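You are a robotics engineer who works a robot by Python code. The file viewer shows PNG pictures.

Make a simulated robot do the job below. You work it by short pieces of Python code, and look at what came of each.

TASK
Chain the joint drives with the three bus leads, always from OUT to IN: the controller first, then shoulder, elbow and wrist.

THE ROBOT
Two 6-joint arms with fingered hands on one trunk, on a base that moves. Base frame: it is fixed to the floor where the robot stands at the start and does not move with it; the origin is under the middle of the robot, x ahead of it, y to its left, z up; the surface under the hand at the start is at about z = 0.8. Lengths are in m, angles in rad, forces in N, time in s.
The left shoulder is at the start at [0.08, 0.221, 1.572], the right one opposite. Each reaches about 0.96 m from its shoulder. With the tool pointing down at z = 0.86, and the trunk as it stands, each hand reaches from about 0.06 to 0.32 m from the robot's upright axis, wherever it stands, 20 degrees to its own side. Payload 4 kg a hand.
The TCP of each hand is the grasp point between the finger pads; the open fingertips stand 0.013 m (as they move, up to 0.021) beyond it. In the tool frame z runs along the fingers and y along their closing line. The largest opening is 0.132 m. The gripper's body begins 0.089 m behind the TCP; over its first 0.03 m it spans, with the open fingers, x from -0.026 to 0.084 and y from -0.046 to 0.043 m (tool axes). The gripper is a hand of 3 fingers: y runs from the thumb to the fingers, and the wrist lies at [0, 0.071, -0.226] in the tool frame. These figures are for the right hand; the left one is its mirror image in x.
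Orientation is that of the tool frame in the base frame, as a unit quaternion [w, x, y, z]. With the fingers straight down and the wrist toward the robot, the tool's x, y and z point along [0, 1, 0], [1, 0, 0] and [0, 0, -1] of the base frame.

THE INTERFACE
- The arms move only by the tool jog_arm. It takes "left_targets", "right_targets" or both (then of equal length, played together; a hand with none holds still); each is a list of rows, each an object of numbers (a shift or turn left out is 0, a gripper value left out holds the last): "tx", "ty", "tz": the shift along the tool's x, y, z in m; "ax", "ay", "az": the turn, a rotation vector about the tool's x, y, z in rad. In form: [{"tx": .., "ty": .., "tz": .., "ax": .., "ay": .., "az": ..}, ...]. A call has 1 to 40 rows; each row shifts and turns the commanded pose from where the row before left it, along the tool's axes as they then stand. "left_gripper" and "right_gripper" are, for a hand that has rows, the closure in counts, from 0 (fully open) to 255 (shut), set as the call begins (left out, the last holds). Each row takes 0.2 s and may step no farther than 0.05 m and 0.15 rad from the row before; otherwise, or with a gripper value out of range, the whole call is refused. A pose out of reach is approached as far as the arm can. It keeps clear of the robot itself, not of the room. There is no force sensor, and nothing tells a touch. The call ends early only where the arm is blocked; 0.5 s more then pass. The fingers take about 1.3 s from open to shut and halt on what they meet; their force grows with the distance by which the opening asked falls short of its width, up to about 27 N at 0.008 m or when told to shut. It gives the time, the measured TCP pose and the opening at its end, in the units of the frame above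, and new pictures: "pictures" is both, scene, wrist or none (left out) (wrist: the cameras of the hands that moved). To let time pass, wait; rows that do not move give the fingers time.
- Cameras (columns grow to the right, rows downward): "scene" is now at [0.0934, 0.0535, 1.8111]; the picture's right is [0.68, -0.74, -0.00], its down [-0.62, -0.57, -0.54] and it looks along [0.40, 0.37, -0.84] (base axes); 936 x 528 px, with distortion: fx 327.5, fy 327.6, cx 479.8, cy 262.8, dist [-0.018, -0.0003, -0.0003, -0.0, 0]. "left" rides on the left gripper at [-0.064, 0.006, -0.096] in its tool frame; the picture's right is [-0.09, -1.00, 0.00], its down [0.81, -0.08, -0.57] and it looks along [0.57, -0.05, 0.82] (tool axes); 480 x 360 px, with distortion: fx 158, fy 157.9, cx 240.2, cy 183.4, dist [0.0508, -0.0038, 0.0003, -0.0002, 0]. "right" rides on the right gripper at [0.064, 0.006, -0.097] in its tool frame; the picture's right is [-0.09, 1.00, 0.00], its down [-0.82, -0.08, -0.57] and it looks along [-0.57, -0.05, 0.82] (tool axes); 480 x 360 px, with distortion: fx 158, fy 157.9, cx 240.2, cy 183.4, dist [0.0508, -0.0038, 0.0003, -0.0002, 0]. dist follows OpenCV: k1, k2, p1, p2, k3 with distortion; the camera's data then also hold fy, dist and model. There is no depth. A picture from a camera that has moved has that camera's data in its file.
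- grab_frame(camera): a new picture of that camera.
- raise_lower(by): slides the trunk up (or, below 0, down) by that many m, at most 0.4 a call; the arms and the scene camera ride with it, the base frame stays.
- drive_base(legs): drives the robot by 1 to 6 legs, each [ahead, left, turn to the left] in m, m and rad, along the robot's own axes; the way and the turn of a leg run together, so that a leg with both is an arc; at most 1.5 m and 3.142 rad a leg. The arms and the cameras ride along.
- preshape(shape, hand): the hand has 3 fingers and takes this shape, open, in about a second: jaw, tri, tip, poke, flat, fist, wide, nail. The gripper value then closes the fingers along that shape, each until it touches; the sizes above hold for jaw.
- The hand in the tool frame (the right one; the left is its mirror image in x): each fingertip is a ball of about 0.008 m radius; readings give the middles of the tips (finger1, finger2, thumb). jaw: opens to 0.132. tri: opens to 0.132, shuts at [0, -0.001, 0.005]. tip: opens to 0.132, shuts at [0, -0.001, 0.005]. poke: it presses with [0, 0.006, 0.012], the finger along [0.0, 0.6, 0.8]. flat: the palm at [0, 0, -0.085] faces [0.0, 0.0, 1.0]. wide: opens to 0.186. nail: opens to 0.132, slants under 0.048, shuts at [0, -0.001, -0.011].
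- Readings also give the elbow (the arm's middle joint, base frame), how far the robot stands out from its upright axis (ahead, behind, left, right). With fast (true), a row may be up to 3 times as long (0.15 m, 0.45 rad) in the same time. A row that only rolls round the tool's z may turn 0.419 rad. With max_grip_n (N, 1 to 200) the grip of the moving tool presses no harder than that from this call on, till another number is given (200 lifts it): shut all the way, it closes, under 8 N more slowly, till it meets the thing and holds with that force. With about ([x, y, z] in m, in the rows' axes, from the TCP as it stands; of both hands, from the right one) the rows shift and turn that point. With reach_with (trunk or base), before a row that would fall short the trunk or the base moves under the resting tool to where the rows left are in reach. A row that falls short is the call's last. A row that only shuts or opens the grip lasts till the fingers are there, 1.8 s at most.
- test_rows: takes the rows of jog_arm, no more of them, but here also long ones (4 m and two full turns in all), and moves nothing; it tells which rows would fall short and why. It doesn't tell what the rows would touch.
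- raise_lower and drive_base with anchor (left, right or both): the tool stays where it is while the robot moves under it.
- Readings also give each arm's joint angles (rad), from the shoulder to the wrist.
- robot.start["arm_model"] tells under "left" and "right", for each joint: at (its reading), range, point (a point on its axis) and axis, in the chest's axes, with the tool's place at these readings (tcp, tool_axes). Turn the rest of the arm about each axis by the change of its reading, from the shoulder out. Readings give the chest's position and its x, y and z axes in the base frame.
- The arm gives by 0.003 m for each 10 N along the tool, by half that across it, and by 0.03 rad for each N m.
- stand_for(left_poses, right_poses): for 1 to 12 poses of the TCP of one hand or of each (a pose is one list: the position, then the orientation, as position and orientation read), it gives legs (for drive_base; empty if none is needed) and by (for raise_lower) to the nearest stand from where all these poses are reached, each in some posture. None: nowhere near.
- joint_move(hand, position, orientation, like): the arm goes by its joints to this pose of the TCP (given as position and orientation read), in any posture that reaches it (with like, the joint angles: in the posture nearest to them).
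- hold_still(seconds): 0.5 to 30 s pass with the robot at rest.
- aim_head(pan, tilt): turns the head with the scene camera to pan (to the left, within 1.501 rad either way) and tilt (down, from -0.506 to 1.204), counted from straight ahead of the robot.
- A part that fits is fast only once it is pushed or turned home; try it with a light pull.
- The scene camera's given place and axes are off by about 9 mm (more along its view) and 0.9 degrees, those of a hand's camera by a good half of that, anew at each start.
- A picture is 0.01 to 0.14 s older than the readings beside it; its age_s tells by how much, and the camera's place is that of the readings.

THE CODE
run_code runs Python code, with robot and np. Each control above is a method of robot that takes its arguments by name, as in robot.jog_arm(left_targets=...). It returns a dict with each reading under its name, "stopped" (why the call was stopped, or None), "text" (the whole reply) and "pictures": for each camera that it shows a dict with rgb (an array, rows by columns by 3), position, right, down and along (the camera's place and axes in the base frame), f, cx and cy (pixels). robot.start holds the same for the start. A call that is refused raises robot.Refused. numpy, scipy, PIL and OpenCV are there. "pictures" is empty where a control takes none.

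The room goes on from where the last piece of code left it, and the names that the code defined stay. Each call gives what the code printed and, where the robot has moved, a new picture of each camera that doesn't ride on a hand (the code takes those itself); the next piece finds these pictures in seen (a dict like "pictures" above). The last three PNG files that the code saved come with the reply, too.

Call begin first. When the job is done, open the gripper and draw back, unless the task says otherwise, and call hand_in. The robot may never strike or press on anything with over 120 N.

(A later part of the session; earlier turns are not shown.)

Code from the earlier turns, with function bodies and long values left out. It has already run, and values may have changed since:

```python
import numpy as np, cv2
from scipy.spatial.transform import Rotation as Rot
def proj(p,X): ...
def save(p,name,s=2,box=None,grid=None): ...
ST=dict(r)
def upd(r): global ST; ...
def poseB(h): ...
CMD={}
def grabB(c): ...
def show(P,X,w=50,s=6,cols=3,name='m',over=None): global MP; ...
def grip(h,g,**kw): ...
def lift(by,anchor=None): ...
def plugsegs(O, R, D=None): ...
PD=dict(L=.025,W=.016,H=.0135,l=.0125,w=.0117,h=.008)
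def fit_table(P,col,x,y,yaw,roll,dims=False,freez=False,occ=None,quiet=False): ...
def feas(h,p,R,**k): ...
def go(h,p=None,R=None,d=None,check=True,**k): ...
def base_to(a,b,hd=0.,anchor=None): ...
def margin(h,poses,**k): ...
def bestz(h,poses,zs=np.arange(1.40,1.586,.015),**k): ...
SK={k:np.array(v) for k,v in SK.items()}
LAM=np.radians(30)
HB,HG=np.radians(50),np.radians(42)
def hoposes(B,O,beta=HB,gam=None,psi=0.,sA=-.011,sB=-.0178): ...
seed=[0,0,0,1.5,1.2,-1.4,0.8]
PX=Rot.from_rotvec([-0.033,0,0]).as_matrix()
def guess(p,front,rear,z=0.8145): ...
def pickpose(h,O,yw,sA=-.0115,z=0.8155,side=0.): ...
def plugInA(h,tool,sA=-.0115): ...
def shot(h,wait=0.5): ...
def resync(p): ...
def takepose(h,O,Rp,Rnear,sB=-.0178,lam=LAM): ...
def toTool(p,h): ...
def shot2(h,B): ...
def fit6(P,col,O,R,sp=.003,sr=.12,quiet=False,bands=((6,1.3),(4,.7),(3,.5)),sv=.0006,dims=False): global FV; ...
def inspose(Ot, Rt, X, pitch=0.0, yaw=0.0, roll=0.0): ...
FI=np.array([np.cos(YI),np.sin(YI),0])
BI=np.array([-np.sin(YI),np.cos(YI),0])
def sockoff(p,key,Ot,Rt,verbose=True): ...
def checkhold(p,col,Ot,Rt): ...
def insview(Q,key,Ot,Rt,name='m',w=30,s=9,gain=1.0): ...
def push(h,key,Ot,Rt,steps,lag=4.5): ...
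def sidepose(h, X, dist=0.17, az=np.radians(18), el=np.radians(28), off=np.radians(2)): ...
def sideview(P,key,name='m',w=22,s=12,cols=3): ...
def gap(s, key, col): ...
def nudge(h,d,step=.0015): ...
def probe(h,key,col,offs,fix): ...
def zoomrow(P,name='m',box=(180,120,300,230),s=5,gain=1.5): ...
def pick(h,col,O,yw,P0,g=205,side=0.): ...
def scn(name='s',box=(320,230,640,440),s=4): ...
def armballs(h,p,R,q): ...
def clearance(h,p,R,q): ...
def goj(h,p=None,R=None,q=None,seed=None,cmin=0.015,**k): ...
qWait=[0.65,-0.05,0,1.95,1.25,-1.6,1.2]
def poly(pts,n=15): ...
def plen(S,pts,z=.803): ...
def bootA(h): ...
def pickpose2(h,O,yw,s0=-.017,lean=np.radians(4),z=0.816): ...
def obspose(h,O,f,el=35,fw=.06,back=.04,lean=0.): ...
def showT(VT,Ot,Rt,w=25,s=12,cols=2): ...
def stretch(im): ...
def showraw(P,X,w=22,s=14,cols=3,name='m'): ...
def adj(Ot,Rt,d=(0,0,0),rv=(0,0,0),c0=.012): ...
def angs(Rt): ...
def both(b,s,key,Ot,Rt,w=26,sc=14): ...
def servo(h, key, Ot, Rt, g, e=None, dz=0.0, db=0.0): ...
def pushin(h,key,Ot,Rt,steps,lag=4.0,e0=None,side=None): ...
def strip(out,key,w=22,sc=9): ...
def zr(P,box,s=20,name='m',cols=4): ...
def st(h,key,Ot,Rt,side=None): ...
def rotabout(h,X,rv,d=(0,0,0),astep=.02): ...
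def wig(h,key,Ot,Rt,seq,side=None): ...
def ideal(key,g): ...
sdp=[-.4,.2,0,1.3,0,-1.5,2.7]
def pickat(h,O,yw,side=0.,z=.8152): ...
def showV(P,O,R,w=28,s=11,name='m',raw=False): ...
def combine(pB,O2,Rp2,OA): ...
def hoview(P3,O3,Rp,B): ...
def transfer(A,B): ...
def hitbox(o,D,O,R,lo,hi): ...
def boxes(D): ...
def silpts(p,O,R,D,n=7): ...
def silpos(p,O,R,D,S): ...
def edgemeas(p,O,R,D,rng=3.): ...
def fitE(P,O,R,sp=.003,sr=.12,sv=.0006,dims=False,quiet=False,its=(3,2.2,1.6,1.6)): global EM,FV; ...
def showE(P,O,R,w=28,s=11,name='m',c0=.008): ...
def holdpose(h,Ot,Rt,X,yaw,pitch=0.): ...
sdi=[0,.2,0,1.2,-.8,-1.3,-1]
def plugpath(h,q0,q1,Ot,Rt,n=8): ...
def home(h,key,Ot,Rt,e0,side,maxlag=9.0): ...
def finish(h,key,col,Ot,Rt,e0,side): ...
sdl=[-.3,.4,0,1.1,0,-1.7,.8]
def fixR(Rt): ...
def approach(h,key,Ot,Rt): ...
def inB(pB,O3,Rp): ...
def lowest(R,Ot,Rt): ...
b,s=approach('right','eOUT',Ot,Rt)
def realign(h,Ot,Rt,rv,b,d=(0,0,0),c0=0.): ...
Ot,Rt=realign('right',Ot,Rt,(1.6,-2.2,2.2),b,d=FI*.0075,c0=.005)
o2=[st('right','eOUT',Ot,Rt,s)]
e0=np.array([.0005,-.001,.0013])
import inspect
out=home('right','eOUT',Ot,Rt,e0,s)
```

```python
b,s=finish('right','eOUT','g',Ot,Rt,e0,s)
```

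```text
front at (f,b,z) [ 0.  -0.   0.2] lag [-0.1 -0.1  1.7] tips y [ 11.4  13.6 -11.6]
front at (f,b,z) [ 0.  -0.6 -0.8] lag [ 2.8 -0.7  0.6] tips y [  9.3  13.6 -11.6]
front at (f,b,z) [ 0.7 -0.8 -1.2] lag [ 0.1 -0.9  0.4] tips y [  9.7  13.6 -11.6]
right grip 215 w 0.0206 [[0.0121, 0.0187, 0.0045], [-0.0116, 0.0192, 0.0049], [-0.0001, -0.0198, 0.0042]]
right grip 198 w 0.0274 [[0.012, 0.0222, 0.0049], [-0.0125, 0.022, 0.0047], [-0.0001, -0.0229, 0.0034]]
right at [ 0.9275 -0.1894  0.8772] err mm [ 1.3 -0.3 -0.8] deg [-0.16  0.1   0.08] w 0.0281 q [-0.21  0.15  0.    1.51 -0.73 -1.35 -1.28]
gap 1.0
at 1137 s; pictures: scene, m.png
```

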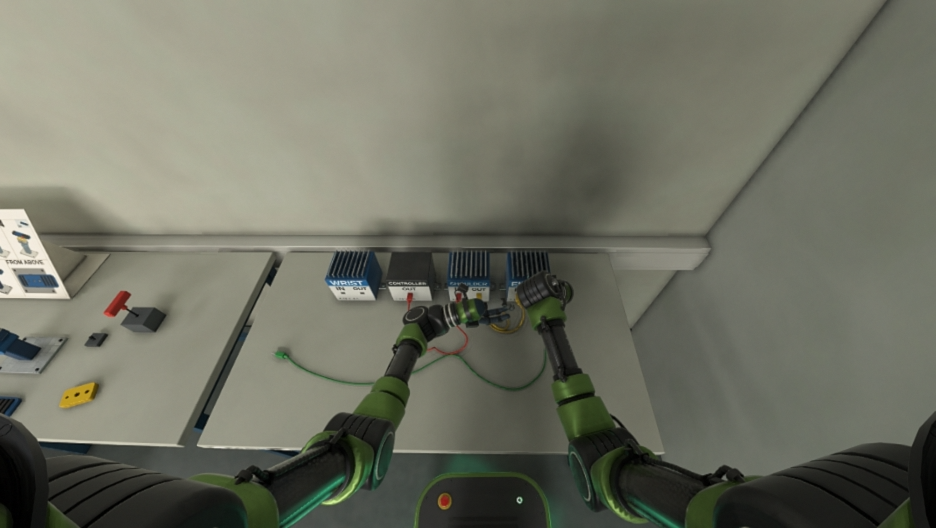

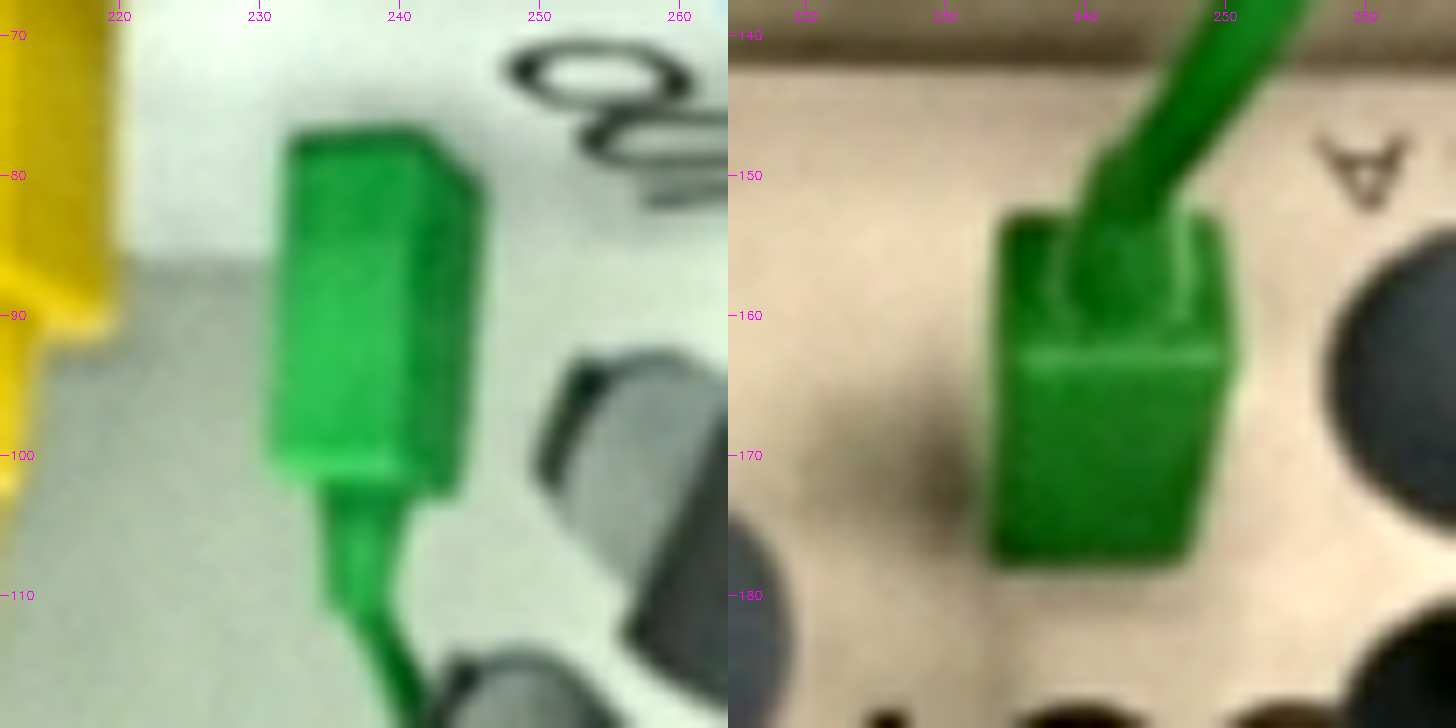

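```python
go('left',d=[-.01,.06,.05]);goj('left',q=qWait)
R=CMD['right'][1];go('right',d=-R[:,2]*.07)
lift(1.56-ST['chest position'][2])
goj('right',q=qWait)
base_to(.23,.15)
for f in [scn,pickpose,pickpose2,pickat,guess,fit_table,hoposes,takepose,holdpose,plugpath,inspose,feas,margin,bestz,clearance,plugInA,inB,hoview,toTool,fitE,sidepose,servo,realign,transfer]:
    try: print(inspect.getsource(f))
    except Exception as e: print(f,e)
print(seed,sdi,sdl,sdp,qWait,SK,FI,BI)
```

```text
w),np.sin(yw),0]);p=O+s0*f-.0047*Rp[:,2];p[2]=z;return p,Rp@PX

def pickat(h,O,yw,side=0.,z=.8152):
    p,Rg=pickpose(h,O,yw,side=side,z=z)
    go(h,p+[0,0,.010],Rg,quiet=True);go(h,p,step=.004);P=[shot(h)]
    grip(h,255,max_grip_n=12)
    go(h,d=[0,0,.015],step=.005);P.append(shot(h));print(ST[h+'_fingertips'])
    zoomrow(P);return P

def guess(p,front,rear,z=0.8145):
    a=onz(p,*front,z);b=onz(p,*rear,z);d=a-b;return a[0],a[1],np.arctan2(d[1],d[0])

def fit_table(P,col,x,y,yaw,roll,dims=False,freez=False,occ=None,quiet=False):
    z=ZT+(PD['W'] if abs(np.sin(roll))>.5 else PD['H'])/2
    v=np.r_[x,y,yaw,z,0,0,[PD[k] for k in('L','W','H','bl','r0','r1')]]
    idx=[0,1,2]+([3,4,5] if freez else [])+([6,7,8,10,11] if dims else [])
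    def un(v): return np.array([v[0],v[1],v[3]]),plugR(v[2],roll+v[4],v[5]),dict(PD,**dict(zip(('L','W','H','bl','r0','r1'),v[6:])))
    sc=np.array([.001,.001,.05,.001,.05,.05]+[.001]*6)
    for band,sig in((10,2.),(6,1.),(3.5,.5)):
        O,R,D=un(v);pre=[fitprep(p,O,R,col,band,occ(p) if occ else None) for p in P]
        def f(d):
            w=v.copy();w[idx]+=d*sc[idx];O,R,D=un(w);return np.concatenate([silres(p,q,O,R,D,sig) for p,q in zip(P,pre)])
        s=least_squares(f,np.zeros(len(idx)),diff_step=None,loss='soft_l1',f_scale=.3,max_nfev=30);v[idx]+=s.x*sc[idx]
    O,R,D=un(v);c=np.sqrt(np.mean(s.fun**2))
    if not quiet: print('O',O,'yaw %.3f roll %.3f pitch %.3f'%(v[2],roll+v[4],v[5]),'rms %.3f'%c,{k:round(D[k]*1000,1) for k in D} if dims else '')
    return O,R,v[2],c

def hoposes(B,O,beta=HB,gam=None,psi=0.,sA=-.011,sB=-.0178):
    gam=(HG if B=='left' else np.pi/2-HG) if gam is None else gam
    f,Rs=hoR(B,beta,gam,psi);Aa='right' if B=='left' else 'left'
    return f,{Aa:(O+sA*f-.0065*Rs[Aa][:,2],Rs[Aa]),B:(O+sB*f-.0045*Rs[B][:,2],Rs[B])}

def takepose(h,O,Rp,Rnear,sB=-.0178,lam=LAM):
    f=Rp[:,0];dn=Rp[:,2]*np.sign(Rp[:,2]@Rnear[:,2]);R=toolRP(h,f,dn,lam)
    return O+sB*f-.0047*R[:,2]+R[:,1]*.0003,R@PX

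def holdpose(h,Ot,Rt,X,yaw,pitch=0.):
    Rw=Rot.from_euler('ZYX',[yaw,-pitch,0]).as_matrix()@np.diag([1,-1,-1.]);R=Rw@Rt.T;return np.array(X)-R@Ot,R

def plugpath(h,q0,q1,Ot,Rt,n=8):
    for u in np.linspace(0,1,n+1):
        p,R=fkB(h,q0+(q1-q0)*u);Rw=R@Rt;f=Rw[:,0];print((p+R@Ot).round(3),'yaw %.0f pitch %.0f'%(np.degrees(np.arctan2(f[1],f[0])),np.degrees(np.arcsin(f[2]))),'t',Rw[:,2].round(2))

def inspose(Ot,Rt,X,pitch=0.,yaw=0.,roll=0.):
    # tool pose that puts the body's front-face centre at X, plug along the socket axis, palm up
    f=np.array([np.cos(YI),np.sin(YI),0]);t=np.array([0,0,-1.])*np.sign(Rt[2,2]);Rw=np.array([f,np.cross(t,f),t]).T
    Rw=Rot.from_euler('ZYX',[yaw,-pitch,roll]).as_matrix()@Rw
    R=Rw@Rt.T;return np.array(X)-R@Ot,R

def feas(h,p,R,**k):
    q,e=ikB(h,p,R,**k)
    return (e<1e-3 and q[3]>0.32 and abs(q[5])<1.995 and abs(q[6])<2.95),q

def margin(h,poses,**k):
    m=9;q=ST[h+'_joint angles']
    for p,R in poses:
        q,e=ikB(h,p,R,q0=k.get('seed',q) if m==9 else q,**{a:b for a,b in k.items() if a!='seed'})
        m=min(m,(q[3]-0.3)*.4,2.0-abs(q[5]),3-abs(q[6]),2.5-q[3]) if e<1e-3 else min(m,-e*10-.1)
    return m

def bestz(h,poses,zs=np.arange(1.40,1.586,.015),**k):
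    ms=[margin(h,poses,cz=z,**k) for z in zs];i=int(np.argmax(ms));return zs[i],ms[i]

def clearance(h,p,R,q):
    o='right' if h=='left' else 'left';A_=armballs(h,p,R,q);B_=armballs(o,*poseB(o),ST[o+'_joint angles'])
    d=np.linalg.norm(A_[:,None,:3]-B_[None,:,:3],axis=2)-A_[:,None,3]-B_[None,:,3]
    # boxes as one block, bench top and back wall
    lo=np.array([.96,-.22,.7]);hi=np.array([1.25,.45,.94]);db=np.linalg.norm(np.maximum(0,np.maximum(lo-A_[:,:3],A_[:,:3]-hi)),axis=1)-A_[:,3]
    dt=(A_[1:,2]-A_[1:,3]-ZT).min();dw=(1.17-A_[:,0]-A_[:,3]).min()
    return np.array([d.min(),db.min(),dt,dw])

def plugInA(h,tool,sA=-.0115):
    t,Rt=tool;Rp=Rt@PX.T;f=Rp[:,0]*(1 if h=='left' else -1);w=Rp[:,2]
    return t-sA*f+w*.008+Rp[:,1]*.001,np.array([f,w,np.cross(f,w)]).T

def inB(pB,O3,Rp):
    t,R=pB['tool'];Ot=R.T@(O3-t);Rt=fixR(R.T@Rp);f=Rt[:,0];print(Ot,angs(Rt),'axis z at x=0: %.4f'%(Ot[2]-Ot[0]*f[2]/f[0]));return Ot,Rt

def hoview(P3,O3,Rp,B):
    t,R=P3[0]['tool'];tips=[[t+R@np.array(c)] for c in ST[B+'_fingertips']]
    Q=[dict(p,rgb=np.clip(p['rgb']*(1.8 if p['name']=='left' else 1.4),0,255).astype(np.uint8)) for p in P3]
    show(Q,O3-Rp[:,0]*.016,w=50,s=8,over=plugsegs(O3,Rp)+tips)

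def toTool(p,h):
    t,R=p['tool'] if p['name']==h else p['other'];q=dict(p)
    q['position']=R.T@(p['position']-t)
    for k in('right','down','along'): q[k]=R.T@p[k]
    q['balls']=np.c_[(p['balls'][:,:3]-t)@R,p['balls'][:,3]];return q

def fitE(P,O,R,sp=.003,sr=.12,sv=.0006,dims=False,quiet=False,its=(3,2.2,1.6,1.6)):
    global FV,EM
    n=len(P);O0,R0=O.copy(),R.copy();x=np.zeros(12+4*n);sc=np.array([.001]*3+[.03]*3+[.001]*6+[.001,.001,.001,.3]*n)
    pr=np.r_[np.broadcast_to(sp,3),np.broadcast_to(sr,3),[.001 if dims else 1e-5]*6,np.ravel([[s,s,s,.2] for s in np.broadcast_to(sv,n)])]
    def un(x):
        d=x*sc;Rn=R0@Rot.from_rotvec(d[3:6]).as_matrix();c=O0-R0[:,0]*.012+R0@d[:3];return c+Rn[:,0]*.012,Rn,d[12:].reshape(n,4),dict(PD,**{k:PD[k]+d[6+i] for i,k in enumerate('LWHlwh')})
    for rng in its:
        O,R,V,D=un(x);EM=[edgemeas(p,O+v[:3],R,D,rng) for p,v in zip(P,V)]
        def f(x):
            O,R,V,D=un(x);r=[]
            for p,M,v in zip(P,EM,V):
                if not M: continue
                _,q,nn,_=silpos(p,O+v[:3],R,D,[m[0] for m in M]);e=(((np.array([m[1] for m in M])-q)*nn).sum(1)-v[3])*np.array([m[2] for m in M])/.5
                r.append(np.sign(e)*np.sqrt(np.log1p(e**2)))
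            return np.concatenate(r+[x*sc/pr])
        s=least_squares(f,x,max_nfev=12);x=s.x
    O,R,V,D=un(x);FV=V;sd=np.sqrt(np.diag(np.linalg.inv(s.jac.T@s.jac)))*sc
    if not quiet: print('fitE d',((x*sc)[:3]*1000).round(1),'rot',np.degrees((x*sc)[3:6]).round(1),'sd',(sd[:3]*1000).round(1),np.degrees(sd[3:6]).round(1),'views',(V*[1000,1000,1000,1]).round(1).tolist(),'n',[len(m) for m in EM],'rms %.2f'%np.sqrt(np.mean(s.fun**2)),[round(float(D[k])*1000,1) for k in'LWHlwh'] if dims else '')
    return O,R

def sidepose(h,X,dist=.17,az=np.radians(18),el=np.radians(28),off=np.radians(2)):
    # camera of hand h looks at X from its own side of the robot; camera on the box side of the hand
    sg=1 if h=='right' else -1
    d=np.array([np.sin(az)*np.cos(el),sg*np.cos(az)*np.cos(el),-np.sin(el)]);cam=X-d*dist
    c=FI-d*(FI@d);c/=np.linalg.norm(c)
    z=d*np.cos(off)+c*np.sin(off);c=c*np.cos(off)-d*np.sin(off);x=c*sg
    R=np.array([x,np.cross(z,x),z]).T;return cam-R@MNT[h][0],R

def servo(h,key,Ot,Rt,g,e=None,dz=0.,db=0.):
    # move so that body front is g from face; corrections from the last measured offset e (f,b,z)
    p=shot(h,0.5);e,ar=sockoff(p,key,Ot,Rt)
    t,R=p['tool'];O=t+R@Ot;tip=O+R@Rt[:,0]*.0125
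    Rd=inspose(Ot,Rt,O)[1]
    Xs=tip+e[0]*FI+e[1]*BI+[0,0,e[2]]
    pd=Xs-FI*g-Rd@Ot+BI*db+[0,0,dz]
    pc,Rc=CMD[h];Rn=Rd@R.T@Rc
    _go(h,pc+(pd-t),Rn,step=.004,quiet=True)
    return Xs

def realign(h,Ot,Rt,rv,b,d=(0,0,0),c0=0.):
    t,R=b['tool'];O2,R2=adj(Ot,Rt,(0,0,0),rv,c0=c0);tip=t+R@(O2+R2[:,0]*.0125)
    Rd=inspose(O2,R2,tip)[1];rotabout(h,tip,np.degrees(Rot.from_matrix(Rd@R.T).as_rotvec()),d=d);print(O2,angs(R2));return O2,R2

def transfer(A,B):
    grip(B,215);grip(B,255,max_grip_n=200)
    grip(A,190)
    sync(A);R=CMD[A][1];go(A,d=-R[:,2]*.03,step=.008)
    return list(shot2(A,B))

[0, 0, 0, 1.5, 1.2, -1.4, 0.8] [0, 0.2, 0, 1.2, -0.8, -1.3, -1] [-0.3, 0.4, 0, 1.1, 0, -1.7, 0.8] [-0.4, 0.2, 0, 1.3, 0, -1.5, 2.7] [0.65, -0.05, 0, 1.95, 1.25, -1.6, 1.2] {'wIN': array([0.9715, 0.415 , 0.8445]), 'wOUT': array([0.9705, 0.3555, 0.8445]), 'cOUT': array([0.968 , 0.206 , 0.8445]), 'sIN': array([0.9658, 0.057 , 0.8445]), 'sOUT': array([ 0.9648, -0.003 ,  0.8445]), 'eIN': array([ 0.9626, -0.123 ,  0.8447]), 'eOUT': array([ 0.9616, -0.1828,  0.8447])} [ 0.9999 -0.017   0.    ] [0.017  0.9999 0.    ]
at 1153 s; pictures: scene
```

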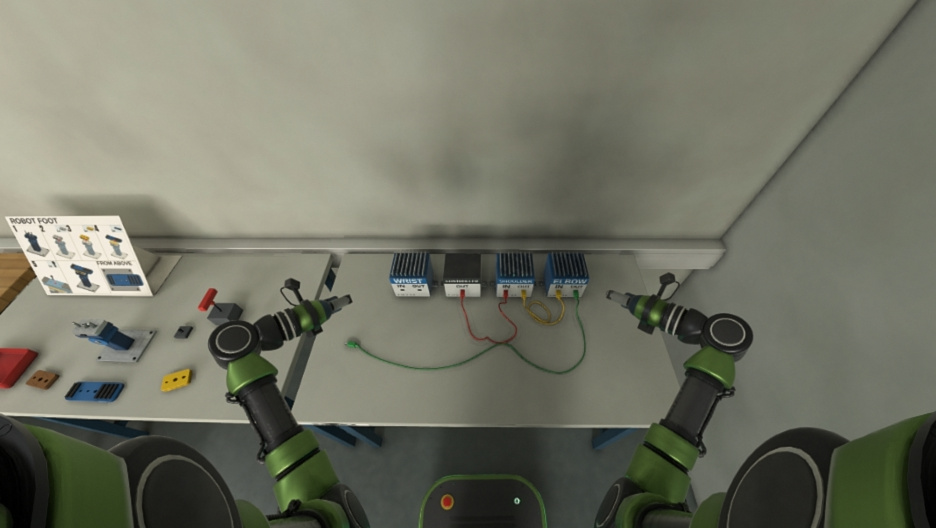

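```python
print(LAM,HB,HG,PX,PD)
scn(box=(330,240,620,400),s=5)
```

```text
0.5235987755982988 0.8726646259971648 0.7330382858376184 [[ 1.     -0.      0.    ]
 [ 0.      0.9995  0.033 ]
 [-0.     -0.033   0.9995]] {'L': 0.0243, 'W': 0.0157, 'H': 0.013, 'l': 0.0125, 'w': 0.0117, 'h': 0.008, 'bl': 0.01, 'r0': 0.0052, 'r1': 0.003, 'rr': 0.001}
at 1153 s; pictures: s.png
```

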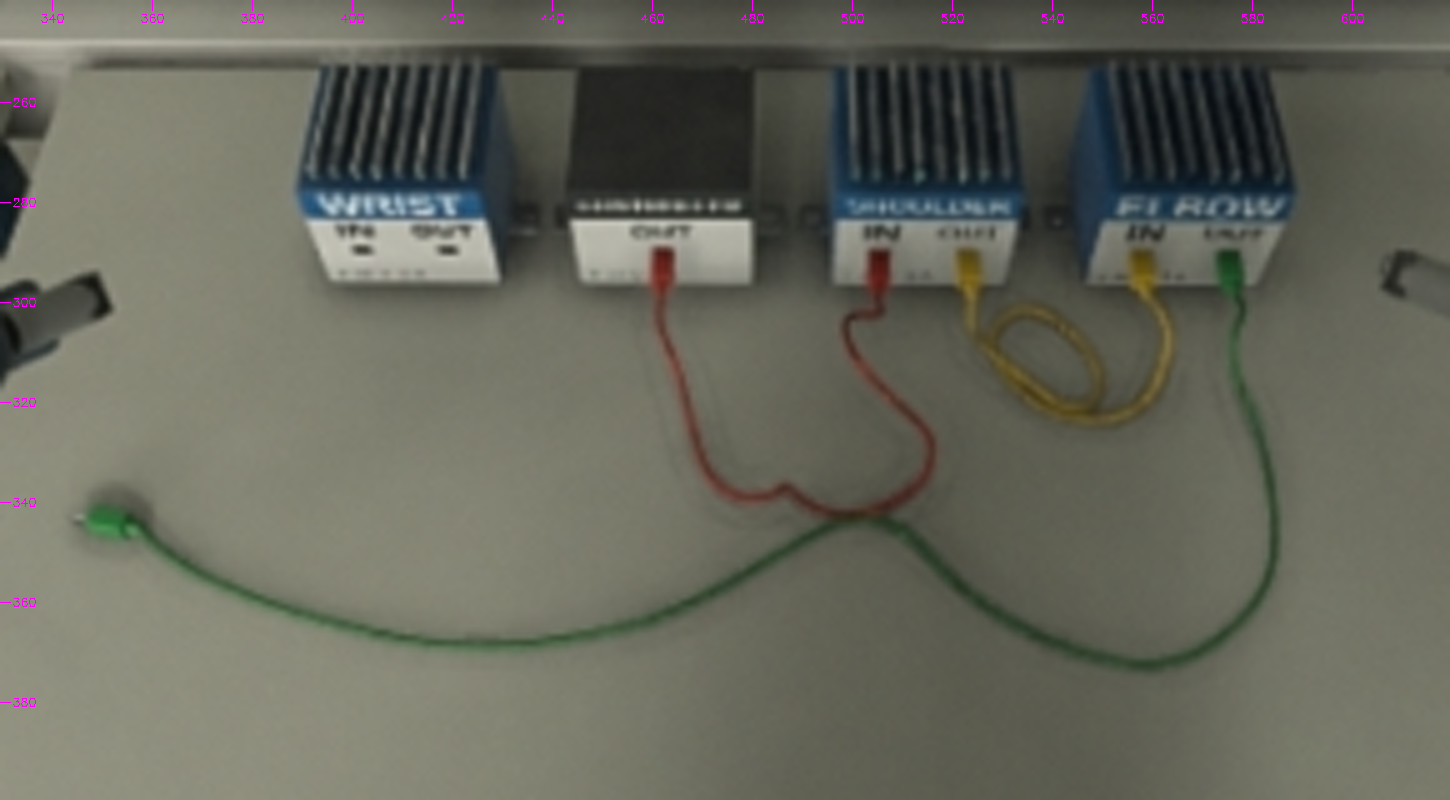

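```python
S=grabB('scene')
print(guess(S,(347,343.5),(355,344)))
Og=np.array([.79,.574,.808])
for yw in (1.35,1.55,1.9,2.3):
    print('yaw',yw)
    for a in (.24,.28,.31):
        row=[]
        for bb in np.arange(.5,1.21,.1):
            ps=[pickpose('right',Og,yw,z=.8152),pickpose('right',Og,yw,z=.86)]
            z,m=bestz('right',ps,zs=np.arange(1.46,1.586,.04),seed=sdp,base=(a,bb,0))
            row.append('%.1f:%5.2f(%.2f)'%(bb,m,z))
        print(a,' '.join(row))
print(ST.keys())
print({k:ST[k] for k in ST if 'head' in k or 'stand' in k})
```

```text
(np.float64(0.7977642944821519), np.float64(0.5777023506063166), np.float64(1.5110090677766084))
yaw 1.35
0.24 0.5:-0.27(1.58) 0.6:-0.52(1.58) 0.7:-0.74(1.58) 0.8:-0.66(1.58) 0.9:-0.22(1.58) 1.0: 0.20(1.54) 1.1: 0.30(1.46) 1.2: 0.10(1.46)
0.28 0.5:-0.40(1.58) 0.6:-0.74(1.58) 0.7:-1.11(1.58) 0.8:-0.64(1.58) 0.9:-0.17(1.58) 1.0: 0.25(1.54) 1.1: 0.36(1.46) 1.2: 0.21(1.46)
0.31 0.5:-0.54(1.58) 0.6:-0.90(1.58) 0.7:-1.11(1.58) 0.8:-0.62(1.58) 0.9:-0.13(1.58) 1.0: 0.29(1.54) 1.1: 0.40(1.46) 1.2: 0.26(1.46)
yaw 1.55
0.24 0.5:-0.23(1.58) 0.6:-0.56(1.58) 0.7:-0.68(1.58) 0.8:-0.23(1.58) 0.9: 0.21(1.54) 1.0: 0.38(1.46) 1.1: 0.28(1.46) 1.2: 0.04(1.46)
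0.28 0.5:-0.45(1.58) 0.6:-0.78(1.58) 0.7:-0.70(1.58) 0.8:-0.23(1.58) 0.9: 0.29(1.58) 1.0: 0.43(1.46) 1.1: 0.34(1.46) 1.2: 0.18(1.46)
0.31 0.5:-0.59(1.58) 0.6:-1.18(1.58) 0.7:-0.72(1.58) 0.8:-0.22(1.58) 0.9: 0.32(1.58) 1.0: 0.47(1.46) 1.1: 0.38(1.46) 1.2: 0.24(1.46)
yaw 1.9
0.24 0.5:-0.56(1.58) 0.6:-0.34(1.58) 0.7: 0.14(1.58) 0.8: 0.38(1.50) 0.9: 0.42(1.46) 1.0: 0.36(1.46) 1.1: 0.24(1.46) 1.2:-0.22(1.46)
0.28 0.5:-0.73(1.58) 0.6:-0.41(1.58) 0.7: 0.11(1.58) 0.8: 0.38(1.54) 0.9: 0.47(1.46) 1.0: 0.41(1.46) 1.1: 0.31(1.46) 1.2: 0.09(1.46)
0.31 0.5:-0.87(1.58) 0.6:-0.46(1.58) 0.7: 0.09(1.58) 0.8: 0.42(1.54) 0.9: 0.51(1.46) 1.0: 0.45(1.46) 1.1: 0.35(1.46) 1.2: 0.17(1.46)
yaw 2.3
0.24 0.5: 0.15(1.50) 0.6: 0.34(1.46) 0.7: 0.42(1.46) 0.8: 0.42(1.46) 0.9: 0.39(1.46) 1.0: 0.31(1.46) 1.1: 0.16(1.46) 1.2:-0.39(1.46)
0.28 0.5: 0.12(1.54) 0.6: 0.33(1.50) 0.7: 0.48(1.46) 0.8: 0.48(1.46) 0.9: 0.44(1.46) 1.0: 0.37(1.46) 1.1: 0.25(1.46) 1.2:-0.20(1.46)
0.31 0.5: 0.09(1.58) 0.6: 0.34(1.54) 0.7: 0.52(1.46) 0.8: 0.51(1.46) 0.9: 0.48(1.46) 1.0: 0.41(1.46) 1.1: 0.30(1.46) 1.2: 0.04(1.46)
dict_keys(['stopped', 'text', 't', 'left_position', 'left_orientation', 'left_grip_width', 'left_shape', 'left_fingertips', 'left_joint angles', 'left_elbow', 'right_position', 'right_orientation', 'right_grip_width', 'right_shape', 'right_fingertips', 'right_joint angles', 'right_elbow', 'trunk travel left (down, up)', 'robot x, y, heading', 'stands out', 'chest position', 'chest axes', 'head pan, tilt', 'pictures', "left joints allow a turn about the tool's z of", 'left hand out of reach, approached as far as the arm can', 'cut short', "right joints allow a turn about the tool's z of"])
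{'robot x, y, heading': [0.167, 0.2173, 0.371], 'stands out': [0.551, 0.29, 0.499, 0.505], 'head pan, tilt': [-0.002, 0.901]}
at 1153 s; pictures: none, as the robot has not moved
```

```python
r=upd(robot.aim_head(pan=1.35,tilt=0.95))
S=grabB('scene')
from PIL import Image
im=S['rgb'].copy()
for a in (0,.25,.5):
    for bb in (.5,.75,1.0,1.25,1.5):
        u,v=proj(S,np.array([a,bb,0.]))[0]
        cv2.circle(im,(int(u),int(v)),3,(255,0,255),-1);cv2.putText(im,'%.2f,%.2f'%(a,bb),(int(u)+4,int(v)),0,.3,(255,255,0),1)
Image.fromarray(cv2.resize(im,None,fx=1.6,fy=1.6,interpolation=cv2.INTER_CUBIC)).save('s.png')
```

```text
at 1155 s; pictures: scene, s.png
```

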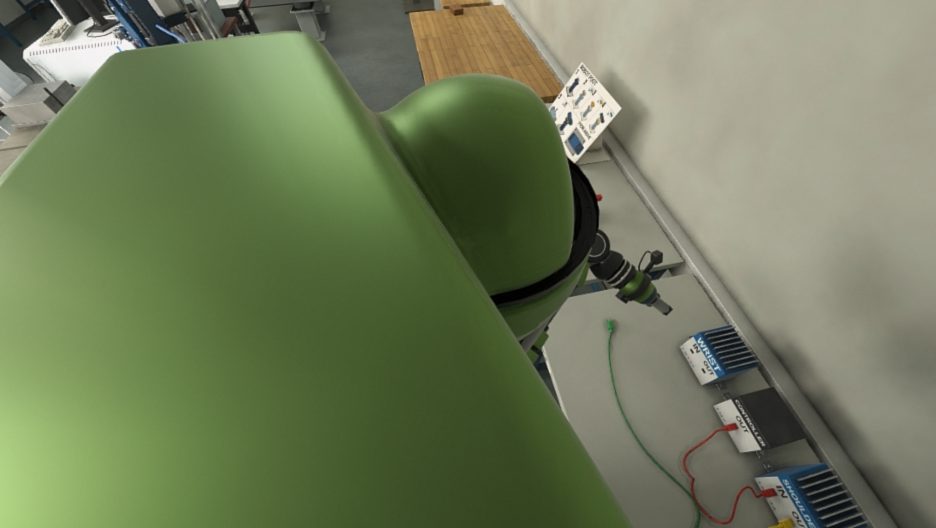

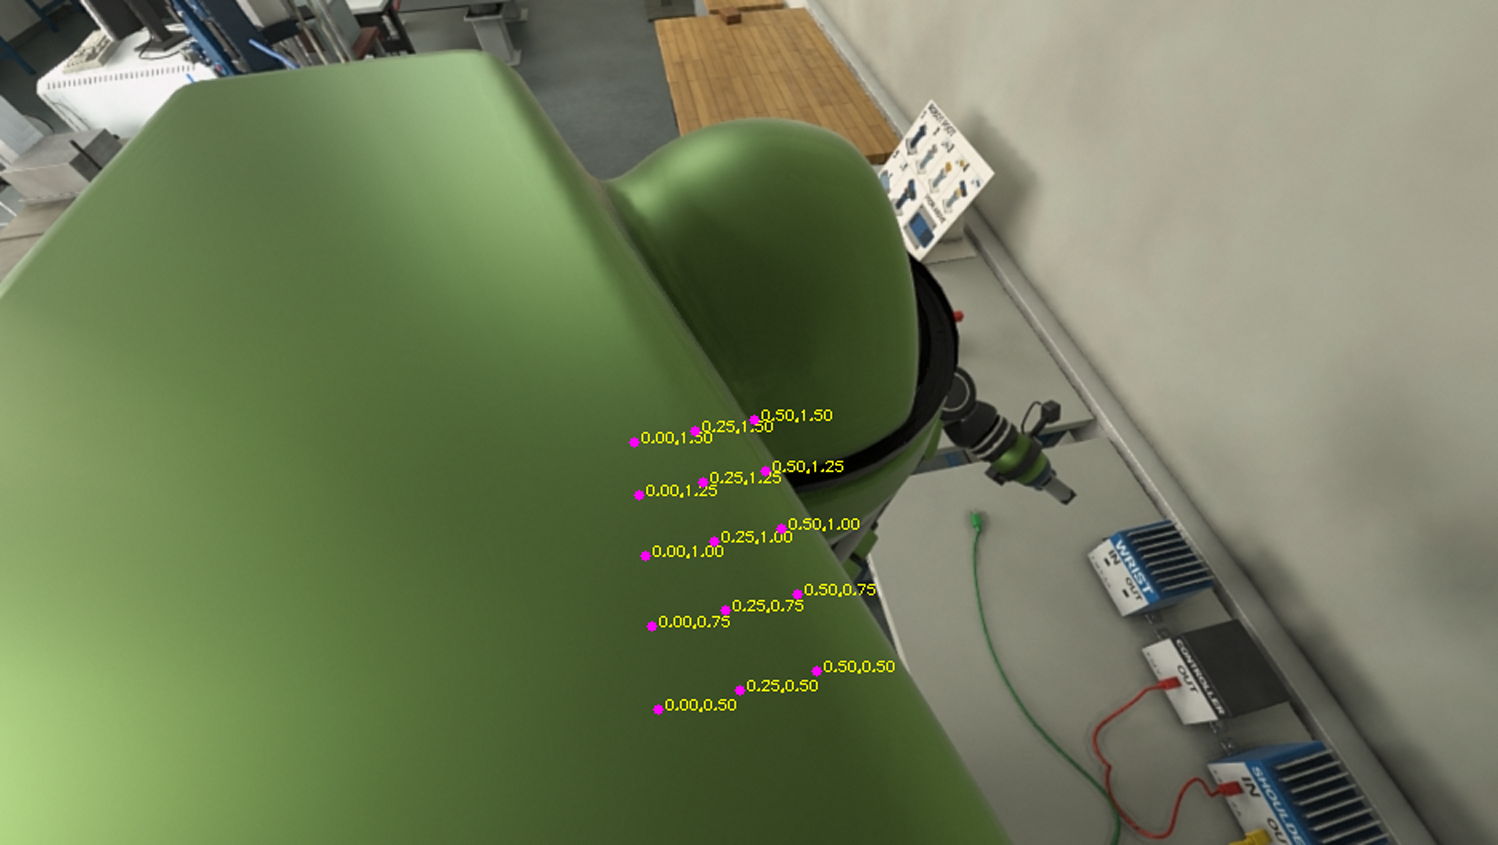

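```python
r=upd(robot.aim_head(pan=0.55,tilt=1.0))
base_to(.12,.15,0.)
base_to(.12,.15,0.75)
S=grabB('scene')
im=S['rgb'].copy()
for a in (0,.25,.5):
    for bb in (.5,.75,1.0,1.25,1.5):
        u,v=proj(S,np.array([a,bb,0.]))[0]
        cv2.circle(im,(int(u),int(v)),2,(255,0,255),-1);cv2.putText(im,'%.2f,%.2f'%(a,bb),(int(u)+4,int(v)),0,.25,(255,255,0),1)
Image.fromarray(cv2.resize(im,None,fx=1.6,fy=1.6,interpolation=cv2.INTER_CUBIC)).save('s.png')
for h in('left','right'): print(armballs(h,*poseB(h),ST[h+'_joint angles']).round(2))
```

```text
base [ 0.1159  0.153  -0.0053]
base [0.1177 0.1525 0.7657]
[[0.27 0.76 1.13 0.03]
 [0.24 0.74 1.16 0.06]
 [0.2  0.71 1.2  0.05]
 [0.22 0.77 1.24 0.03]
 [0.14 0.71 1.23 0.04]
 [0.08 0.71 1.26 0.06]
 [0.06 0.63 1.24 0.05]
 [0.05 0.54 1.22 0.05]
 [0.04 0.46 1.2  0.05]
 [0.02 0.38 1.18 0.07]]
[[0.73 0.27 1.13 0.03]
 [0.71 0.24 1.16 0.06]
 [0.69 0.21 1.2  0.05]
 [0.75 0.22 1.24 0.03]
 [0.68 0.15 1.23 0.04]
 [0.68 0.08 1.26 0.06]
 [0.6  0.07 1.24 0.05]
 [0.51 0.06 1.22 0.05]
 [0.43 0.05 1.2  0.05]
 [0.35 0.05 1.18 0.07]]
at 1161 s; pictures: scene, s.png
```

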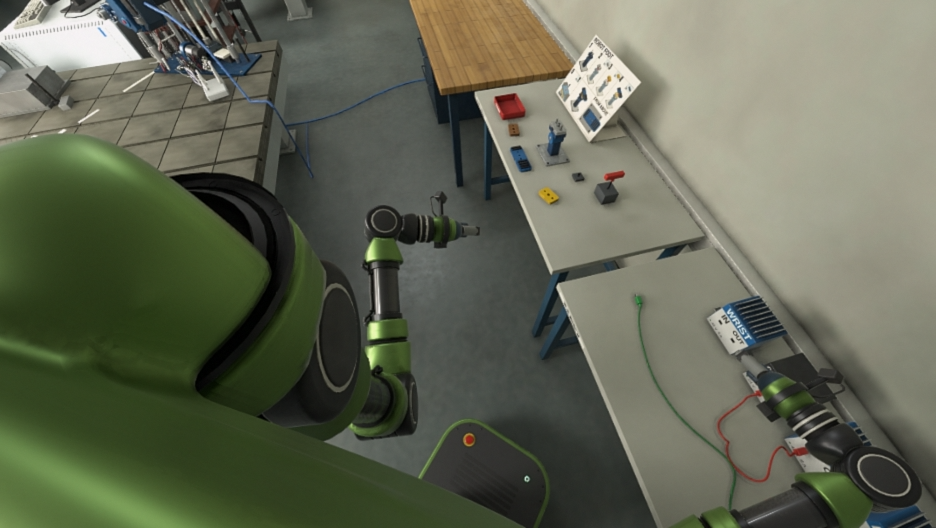

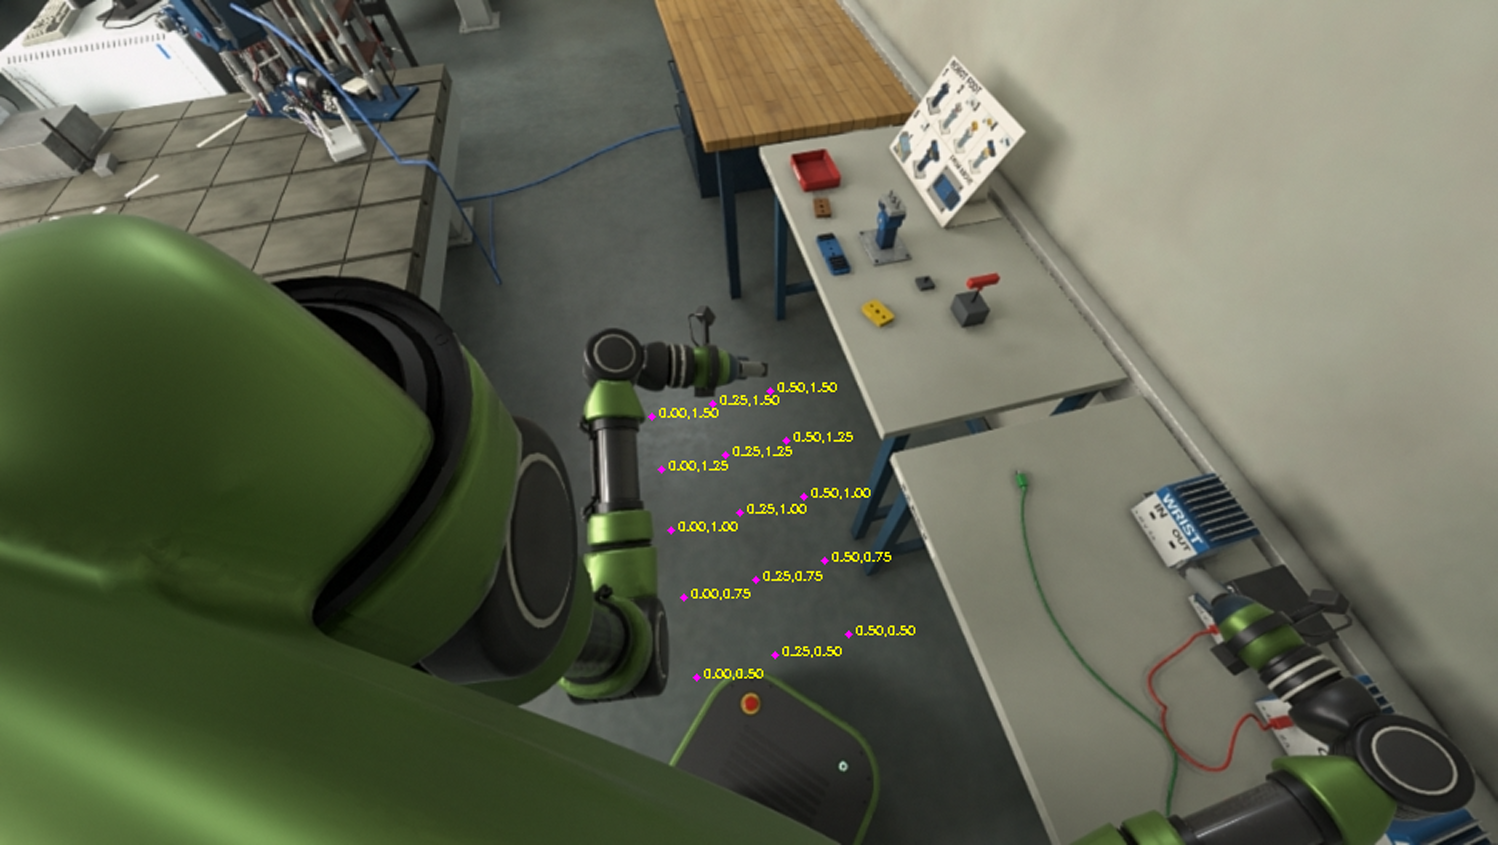

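```python
base_to(.12,.15,0.)
r=upd(robot.aim_head(pan=-0.3,tilt=0.9))
base_to(.16,.96,0.)
base_to(.245,.96,0.)
S=grabB('scene')
u,v=proj(S,np.array([.79,.574,.81]))[0];print(u,v)
save(S,'s',s=8,box=(int(u)-70,int(v)-45,int(u)+70,int(v)+45),grid=10)
```

```text
base [ 0.121   0.1478 -0.0073]
base [ 0.1595  0.9656 -0.0003]
base [0.2464 0.9597 0.0027]
544.6692025904639 325.1446142209405
at 1172 s; pictures: scene, s.png
```

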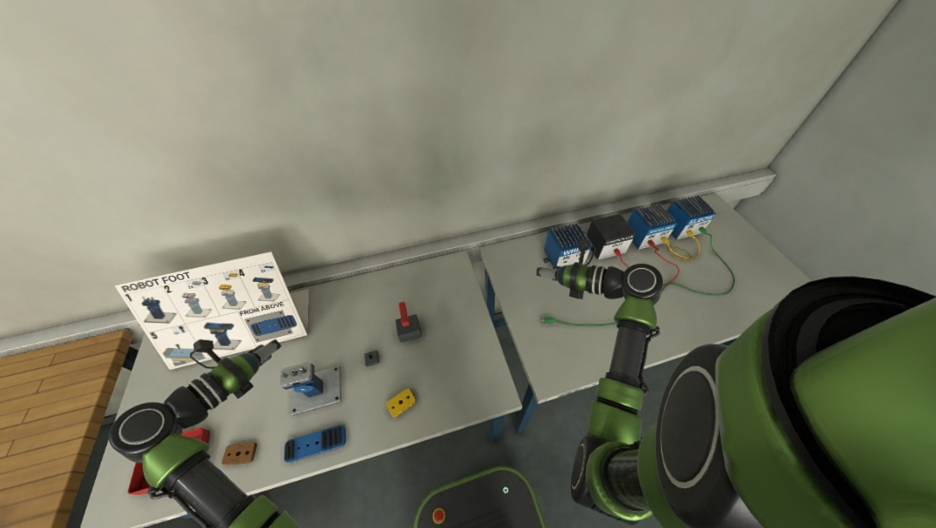

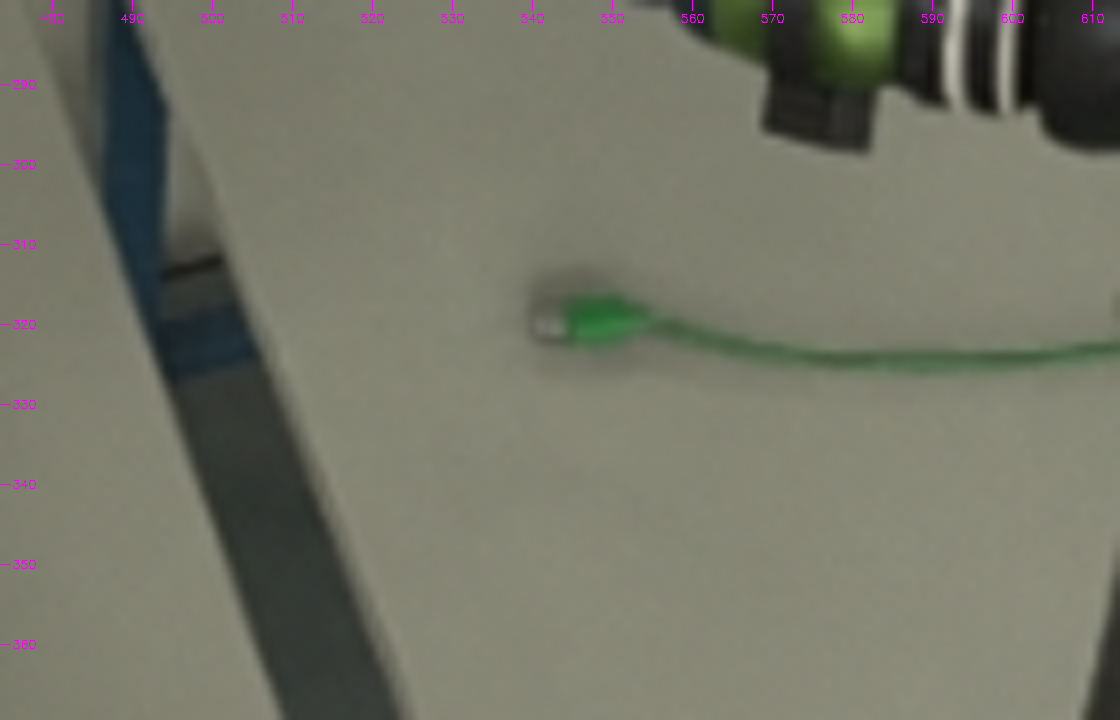

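```python
print(guess(S,(544.5,319),(552,318.7)))
Og=np.array([.797,.572,.808])
for yw in (1.3,1.4,1.5):
  for bb in (.96,1.0,1.04):
    ps=[pickpose('right',Og,yw,z=.8152),pickpose('right',Og,yw,z=.86),pickpose('right',Og,yw,z=.92)]
    print(yw,bb,[round(margin('right',ps,cz=z,seed=sdp,base=(.246,bb,0)),2) for z in (1.52,1.54,1.56,1.58)])
print(ST['chest position'])
print(feas('right',*pickpose('right',Og,1.45,z=.93),q0=sdp))
```

```text
(np.float64(0.8096157221459008), np.float64(0.5666855944168832), np.float64(1.3174671143468162))
1.3 0.96 [np.float64(-0.13), np.float64(-0.12), np.float64(-0.11), np.float64(-0.0)]
1.3 1.0 [np.float64(0.08), np.float64(0.09), np.float64(0.1), np.float64(0.11)]
1.3 1.04 [np.float64(0.17), np.float64(0.18), np.float64(0.14), np.float64(0.03)]
1.4 0.96 [np.float64(0.11), np.float64(0.12), np.float64(0.14), np.float64(0.15)]
1.4 1.0 [np.float64(0.21), np.float64(0.23), np.float64(0.19), np.float64(0.12)]
1.4 1.04 [np.float64(0.25), np.float64(0.2), np.float64(0.13), np.float64(-0.01)]
1.5 0.96 [np.float64(0.24), np.float64(0.26), np.float64(0.22), np.float64(0.16)]
1.5 1.0 [np.float64(0.28), np.float64(0.23), np.float64(0.18), np.float64(0.1)]
1.5 1.04 [np.float64(0.24), np.float64(0.18), np.float64(0.11), np.float64(-0.12)]
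[-0.1121, 0.9845, 1.5612]
(np.True_, array([ 0.3954,  0.1745,  0.    ,  1.3827,  0.2072, -0.9245,  2.7979]))
at 1172 s; pictures: none, as the robot has not moved
```

```python
base_to(.265,1.02,0.)
lift(1.535-ST['chest position'][2])
grip('right',205)
Og=np.array([.797,.572,.808]);yw=1.38
goj('right',*pickpose('right',Og,yw,z=.92),seed=sdp)
go('right',*pickpose('right',Og,yw,z=.86))
p=shot('right');P0=[p];save(p,'r',s=3,grid=20)
```

```text
base [0.2641 1.0198 0.0057]
chest z 1.5367 left [0.7906 1.354  1.1022] right [0.7928 0.6797 1.1024]
right grip 205 w 0.0268 [[0.0119, 0.0213, 0.0055], [-0.0119, 0.0219, 0.0052], [0.0002, -0.0221, 0.0044]]
 clearance (arm,boxes,top,wall) [0.322 0.145 0.114 0.319] start [0.32  0.301 0.284 0.351]
right at [0.7944 0.5626 0.919 ] err [ 0.   1.8 -1. ] [0.02 0.06 0.13] w 0.0262 q [ 0.53  0.18  0.    1.43  0.25 -0.98  2.73]
right at [0.7949 0.5609 0.8591] err mm [ 0.6  0.1 -0.9] deg [0.02 0.06 0.04] w 0.0262 q [ 0.53  0.21  0.    1.21  0.29 -0.8   2.67]
at 1182 s; pictures: scene, r.png
```

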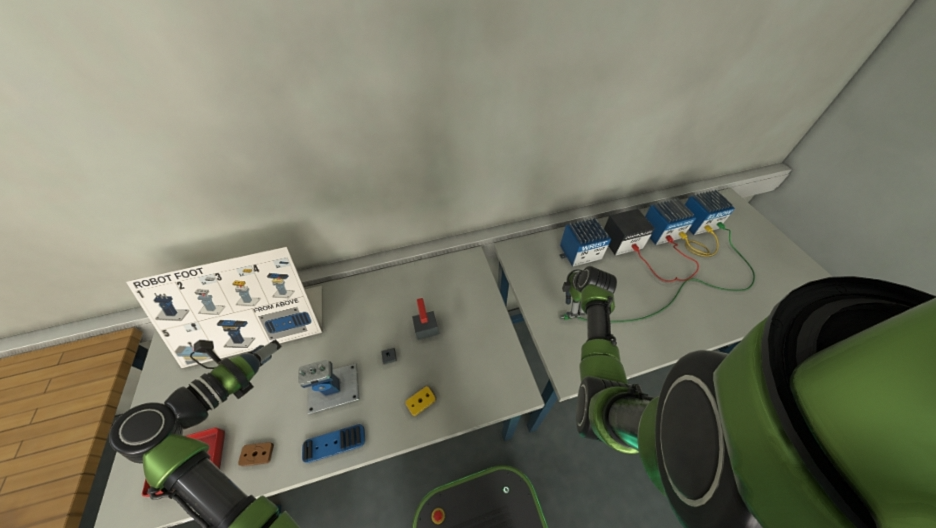

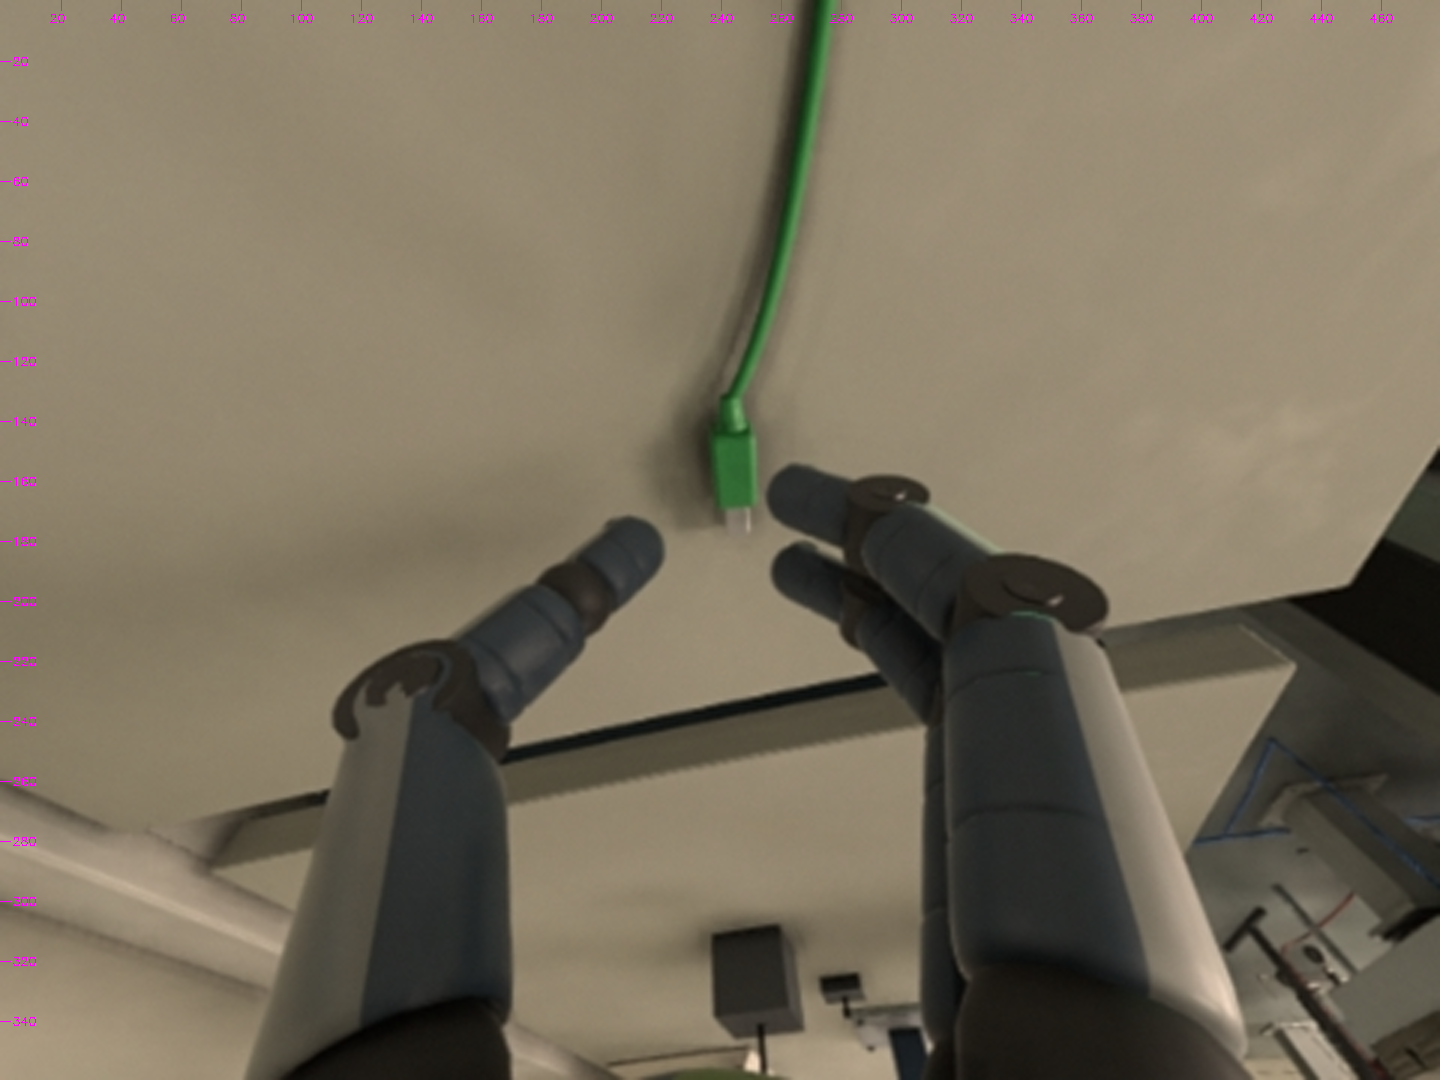

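```python
x,y,yw=guess(p,(245,168.5),(244,144));print(x,y,yw)
O,R,yw,c=fit_table(P0,'g',x,y,yw,np.pi/2)
O2,R2,yw2,c2=fit_table(P0,'g',x,y,yw,0.)
O,R=fitE(P0,O,R,sp=[.002,.0002,.002],sr=[.05,.05,.01],sv=.0001);yw=np.arctan2(R[1,0],R[0,0]);print(O,yw)
resync(p)
go('right',*pickpose('right',O,yw,z=.8152+.018))
p1=shot('right')
O,R=fitE([p1],O,R,sp=[.002,.0002,.002],sr=[.05,.05,.01],sv=.0001);yw=np.arctan2(R[1,0],R[0,0]);print(O,yw)
show([p,p1],O-R[:,0]*.012,w=36,s=10,over=plugsegs(O,R))
```

```text
0.7896180494696666 0.5744348812904878 1.3449844518842882
O [0.7897 0.5738 0.8084] yaw 1.361 roll 1.571 pitch 0.000 rms 0.109 
O [0.7899 0.5752 0.807 ] yaw 1.362 roll 0.000 pitch 0.000 rms 0.170 
fitE d [ 0.1  0.  -0.4] rot [-0.5  0.7 -0.1] sd [0.3 0.2 0.2] [1.5 0.5 0.6] views [[-0.0, 0.0, 0.0, 0.2]] n [48] rms 0.31 
[0.7892 0.5741 0.8083] 1.372882663459228
right at [0.7862 0.5643 0.8328] err mm [-0.2  1.4 -0.4] deg [ 0.21  0.17 -0.04] w 0.0262 q [ 0.53  0.21  0.    1.14  0.31 -0.73  2.65]
fitE d [0.3 0.  0.4] rot [-0.5 -0.7 -0.1] sd [0.3 0.2 0.3] [2.2 0.4 0.6] views [[0.0, 0.0, 0.0, 0.1]] n [46] rms 0.38 
[0.7897 0.5742 0.8083] 1.3611304815567808
at 1183 s; pictures: scene, m.png
```

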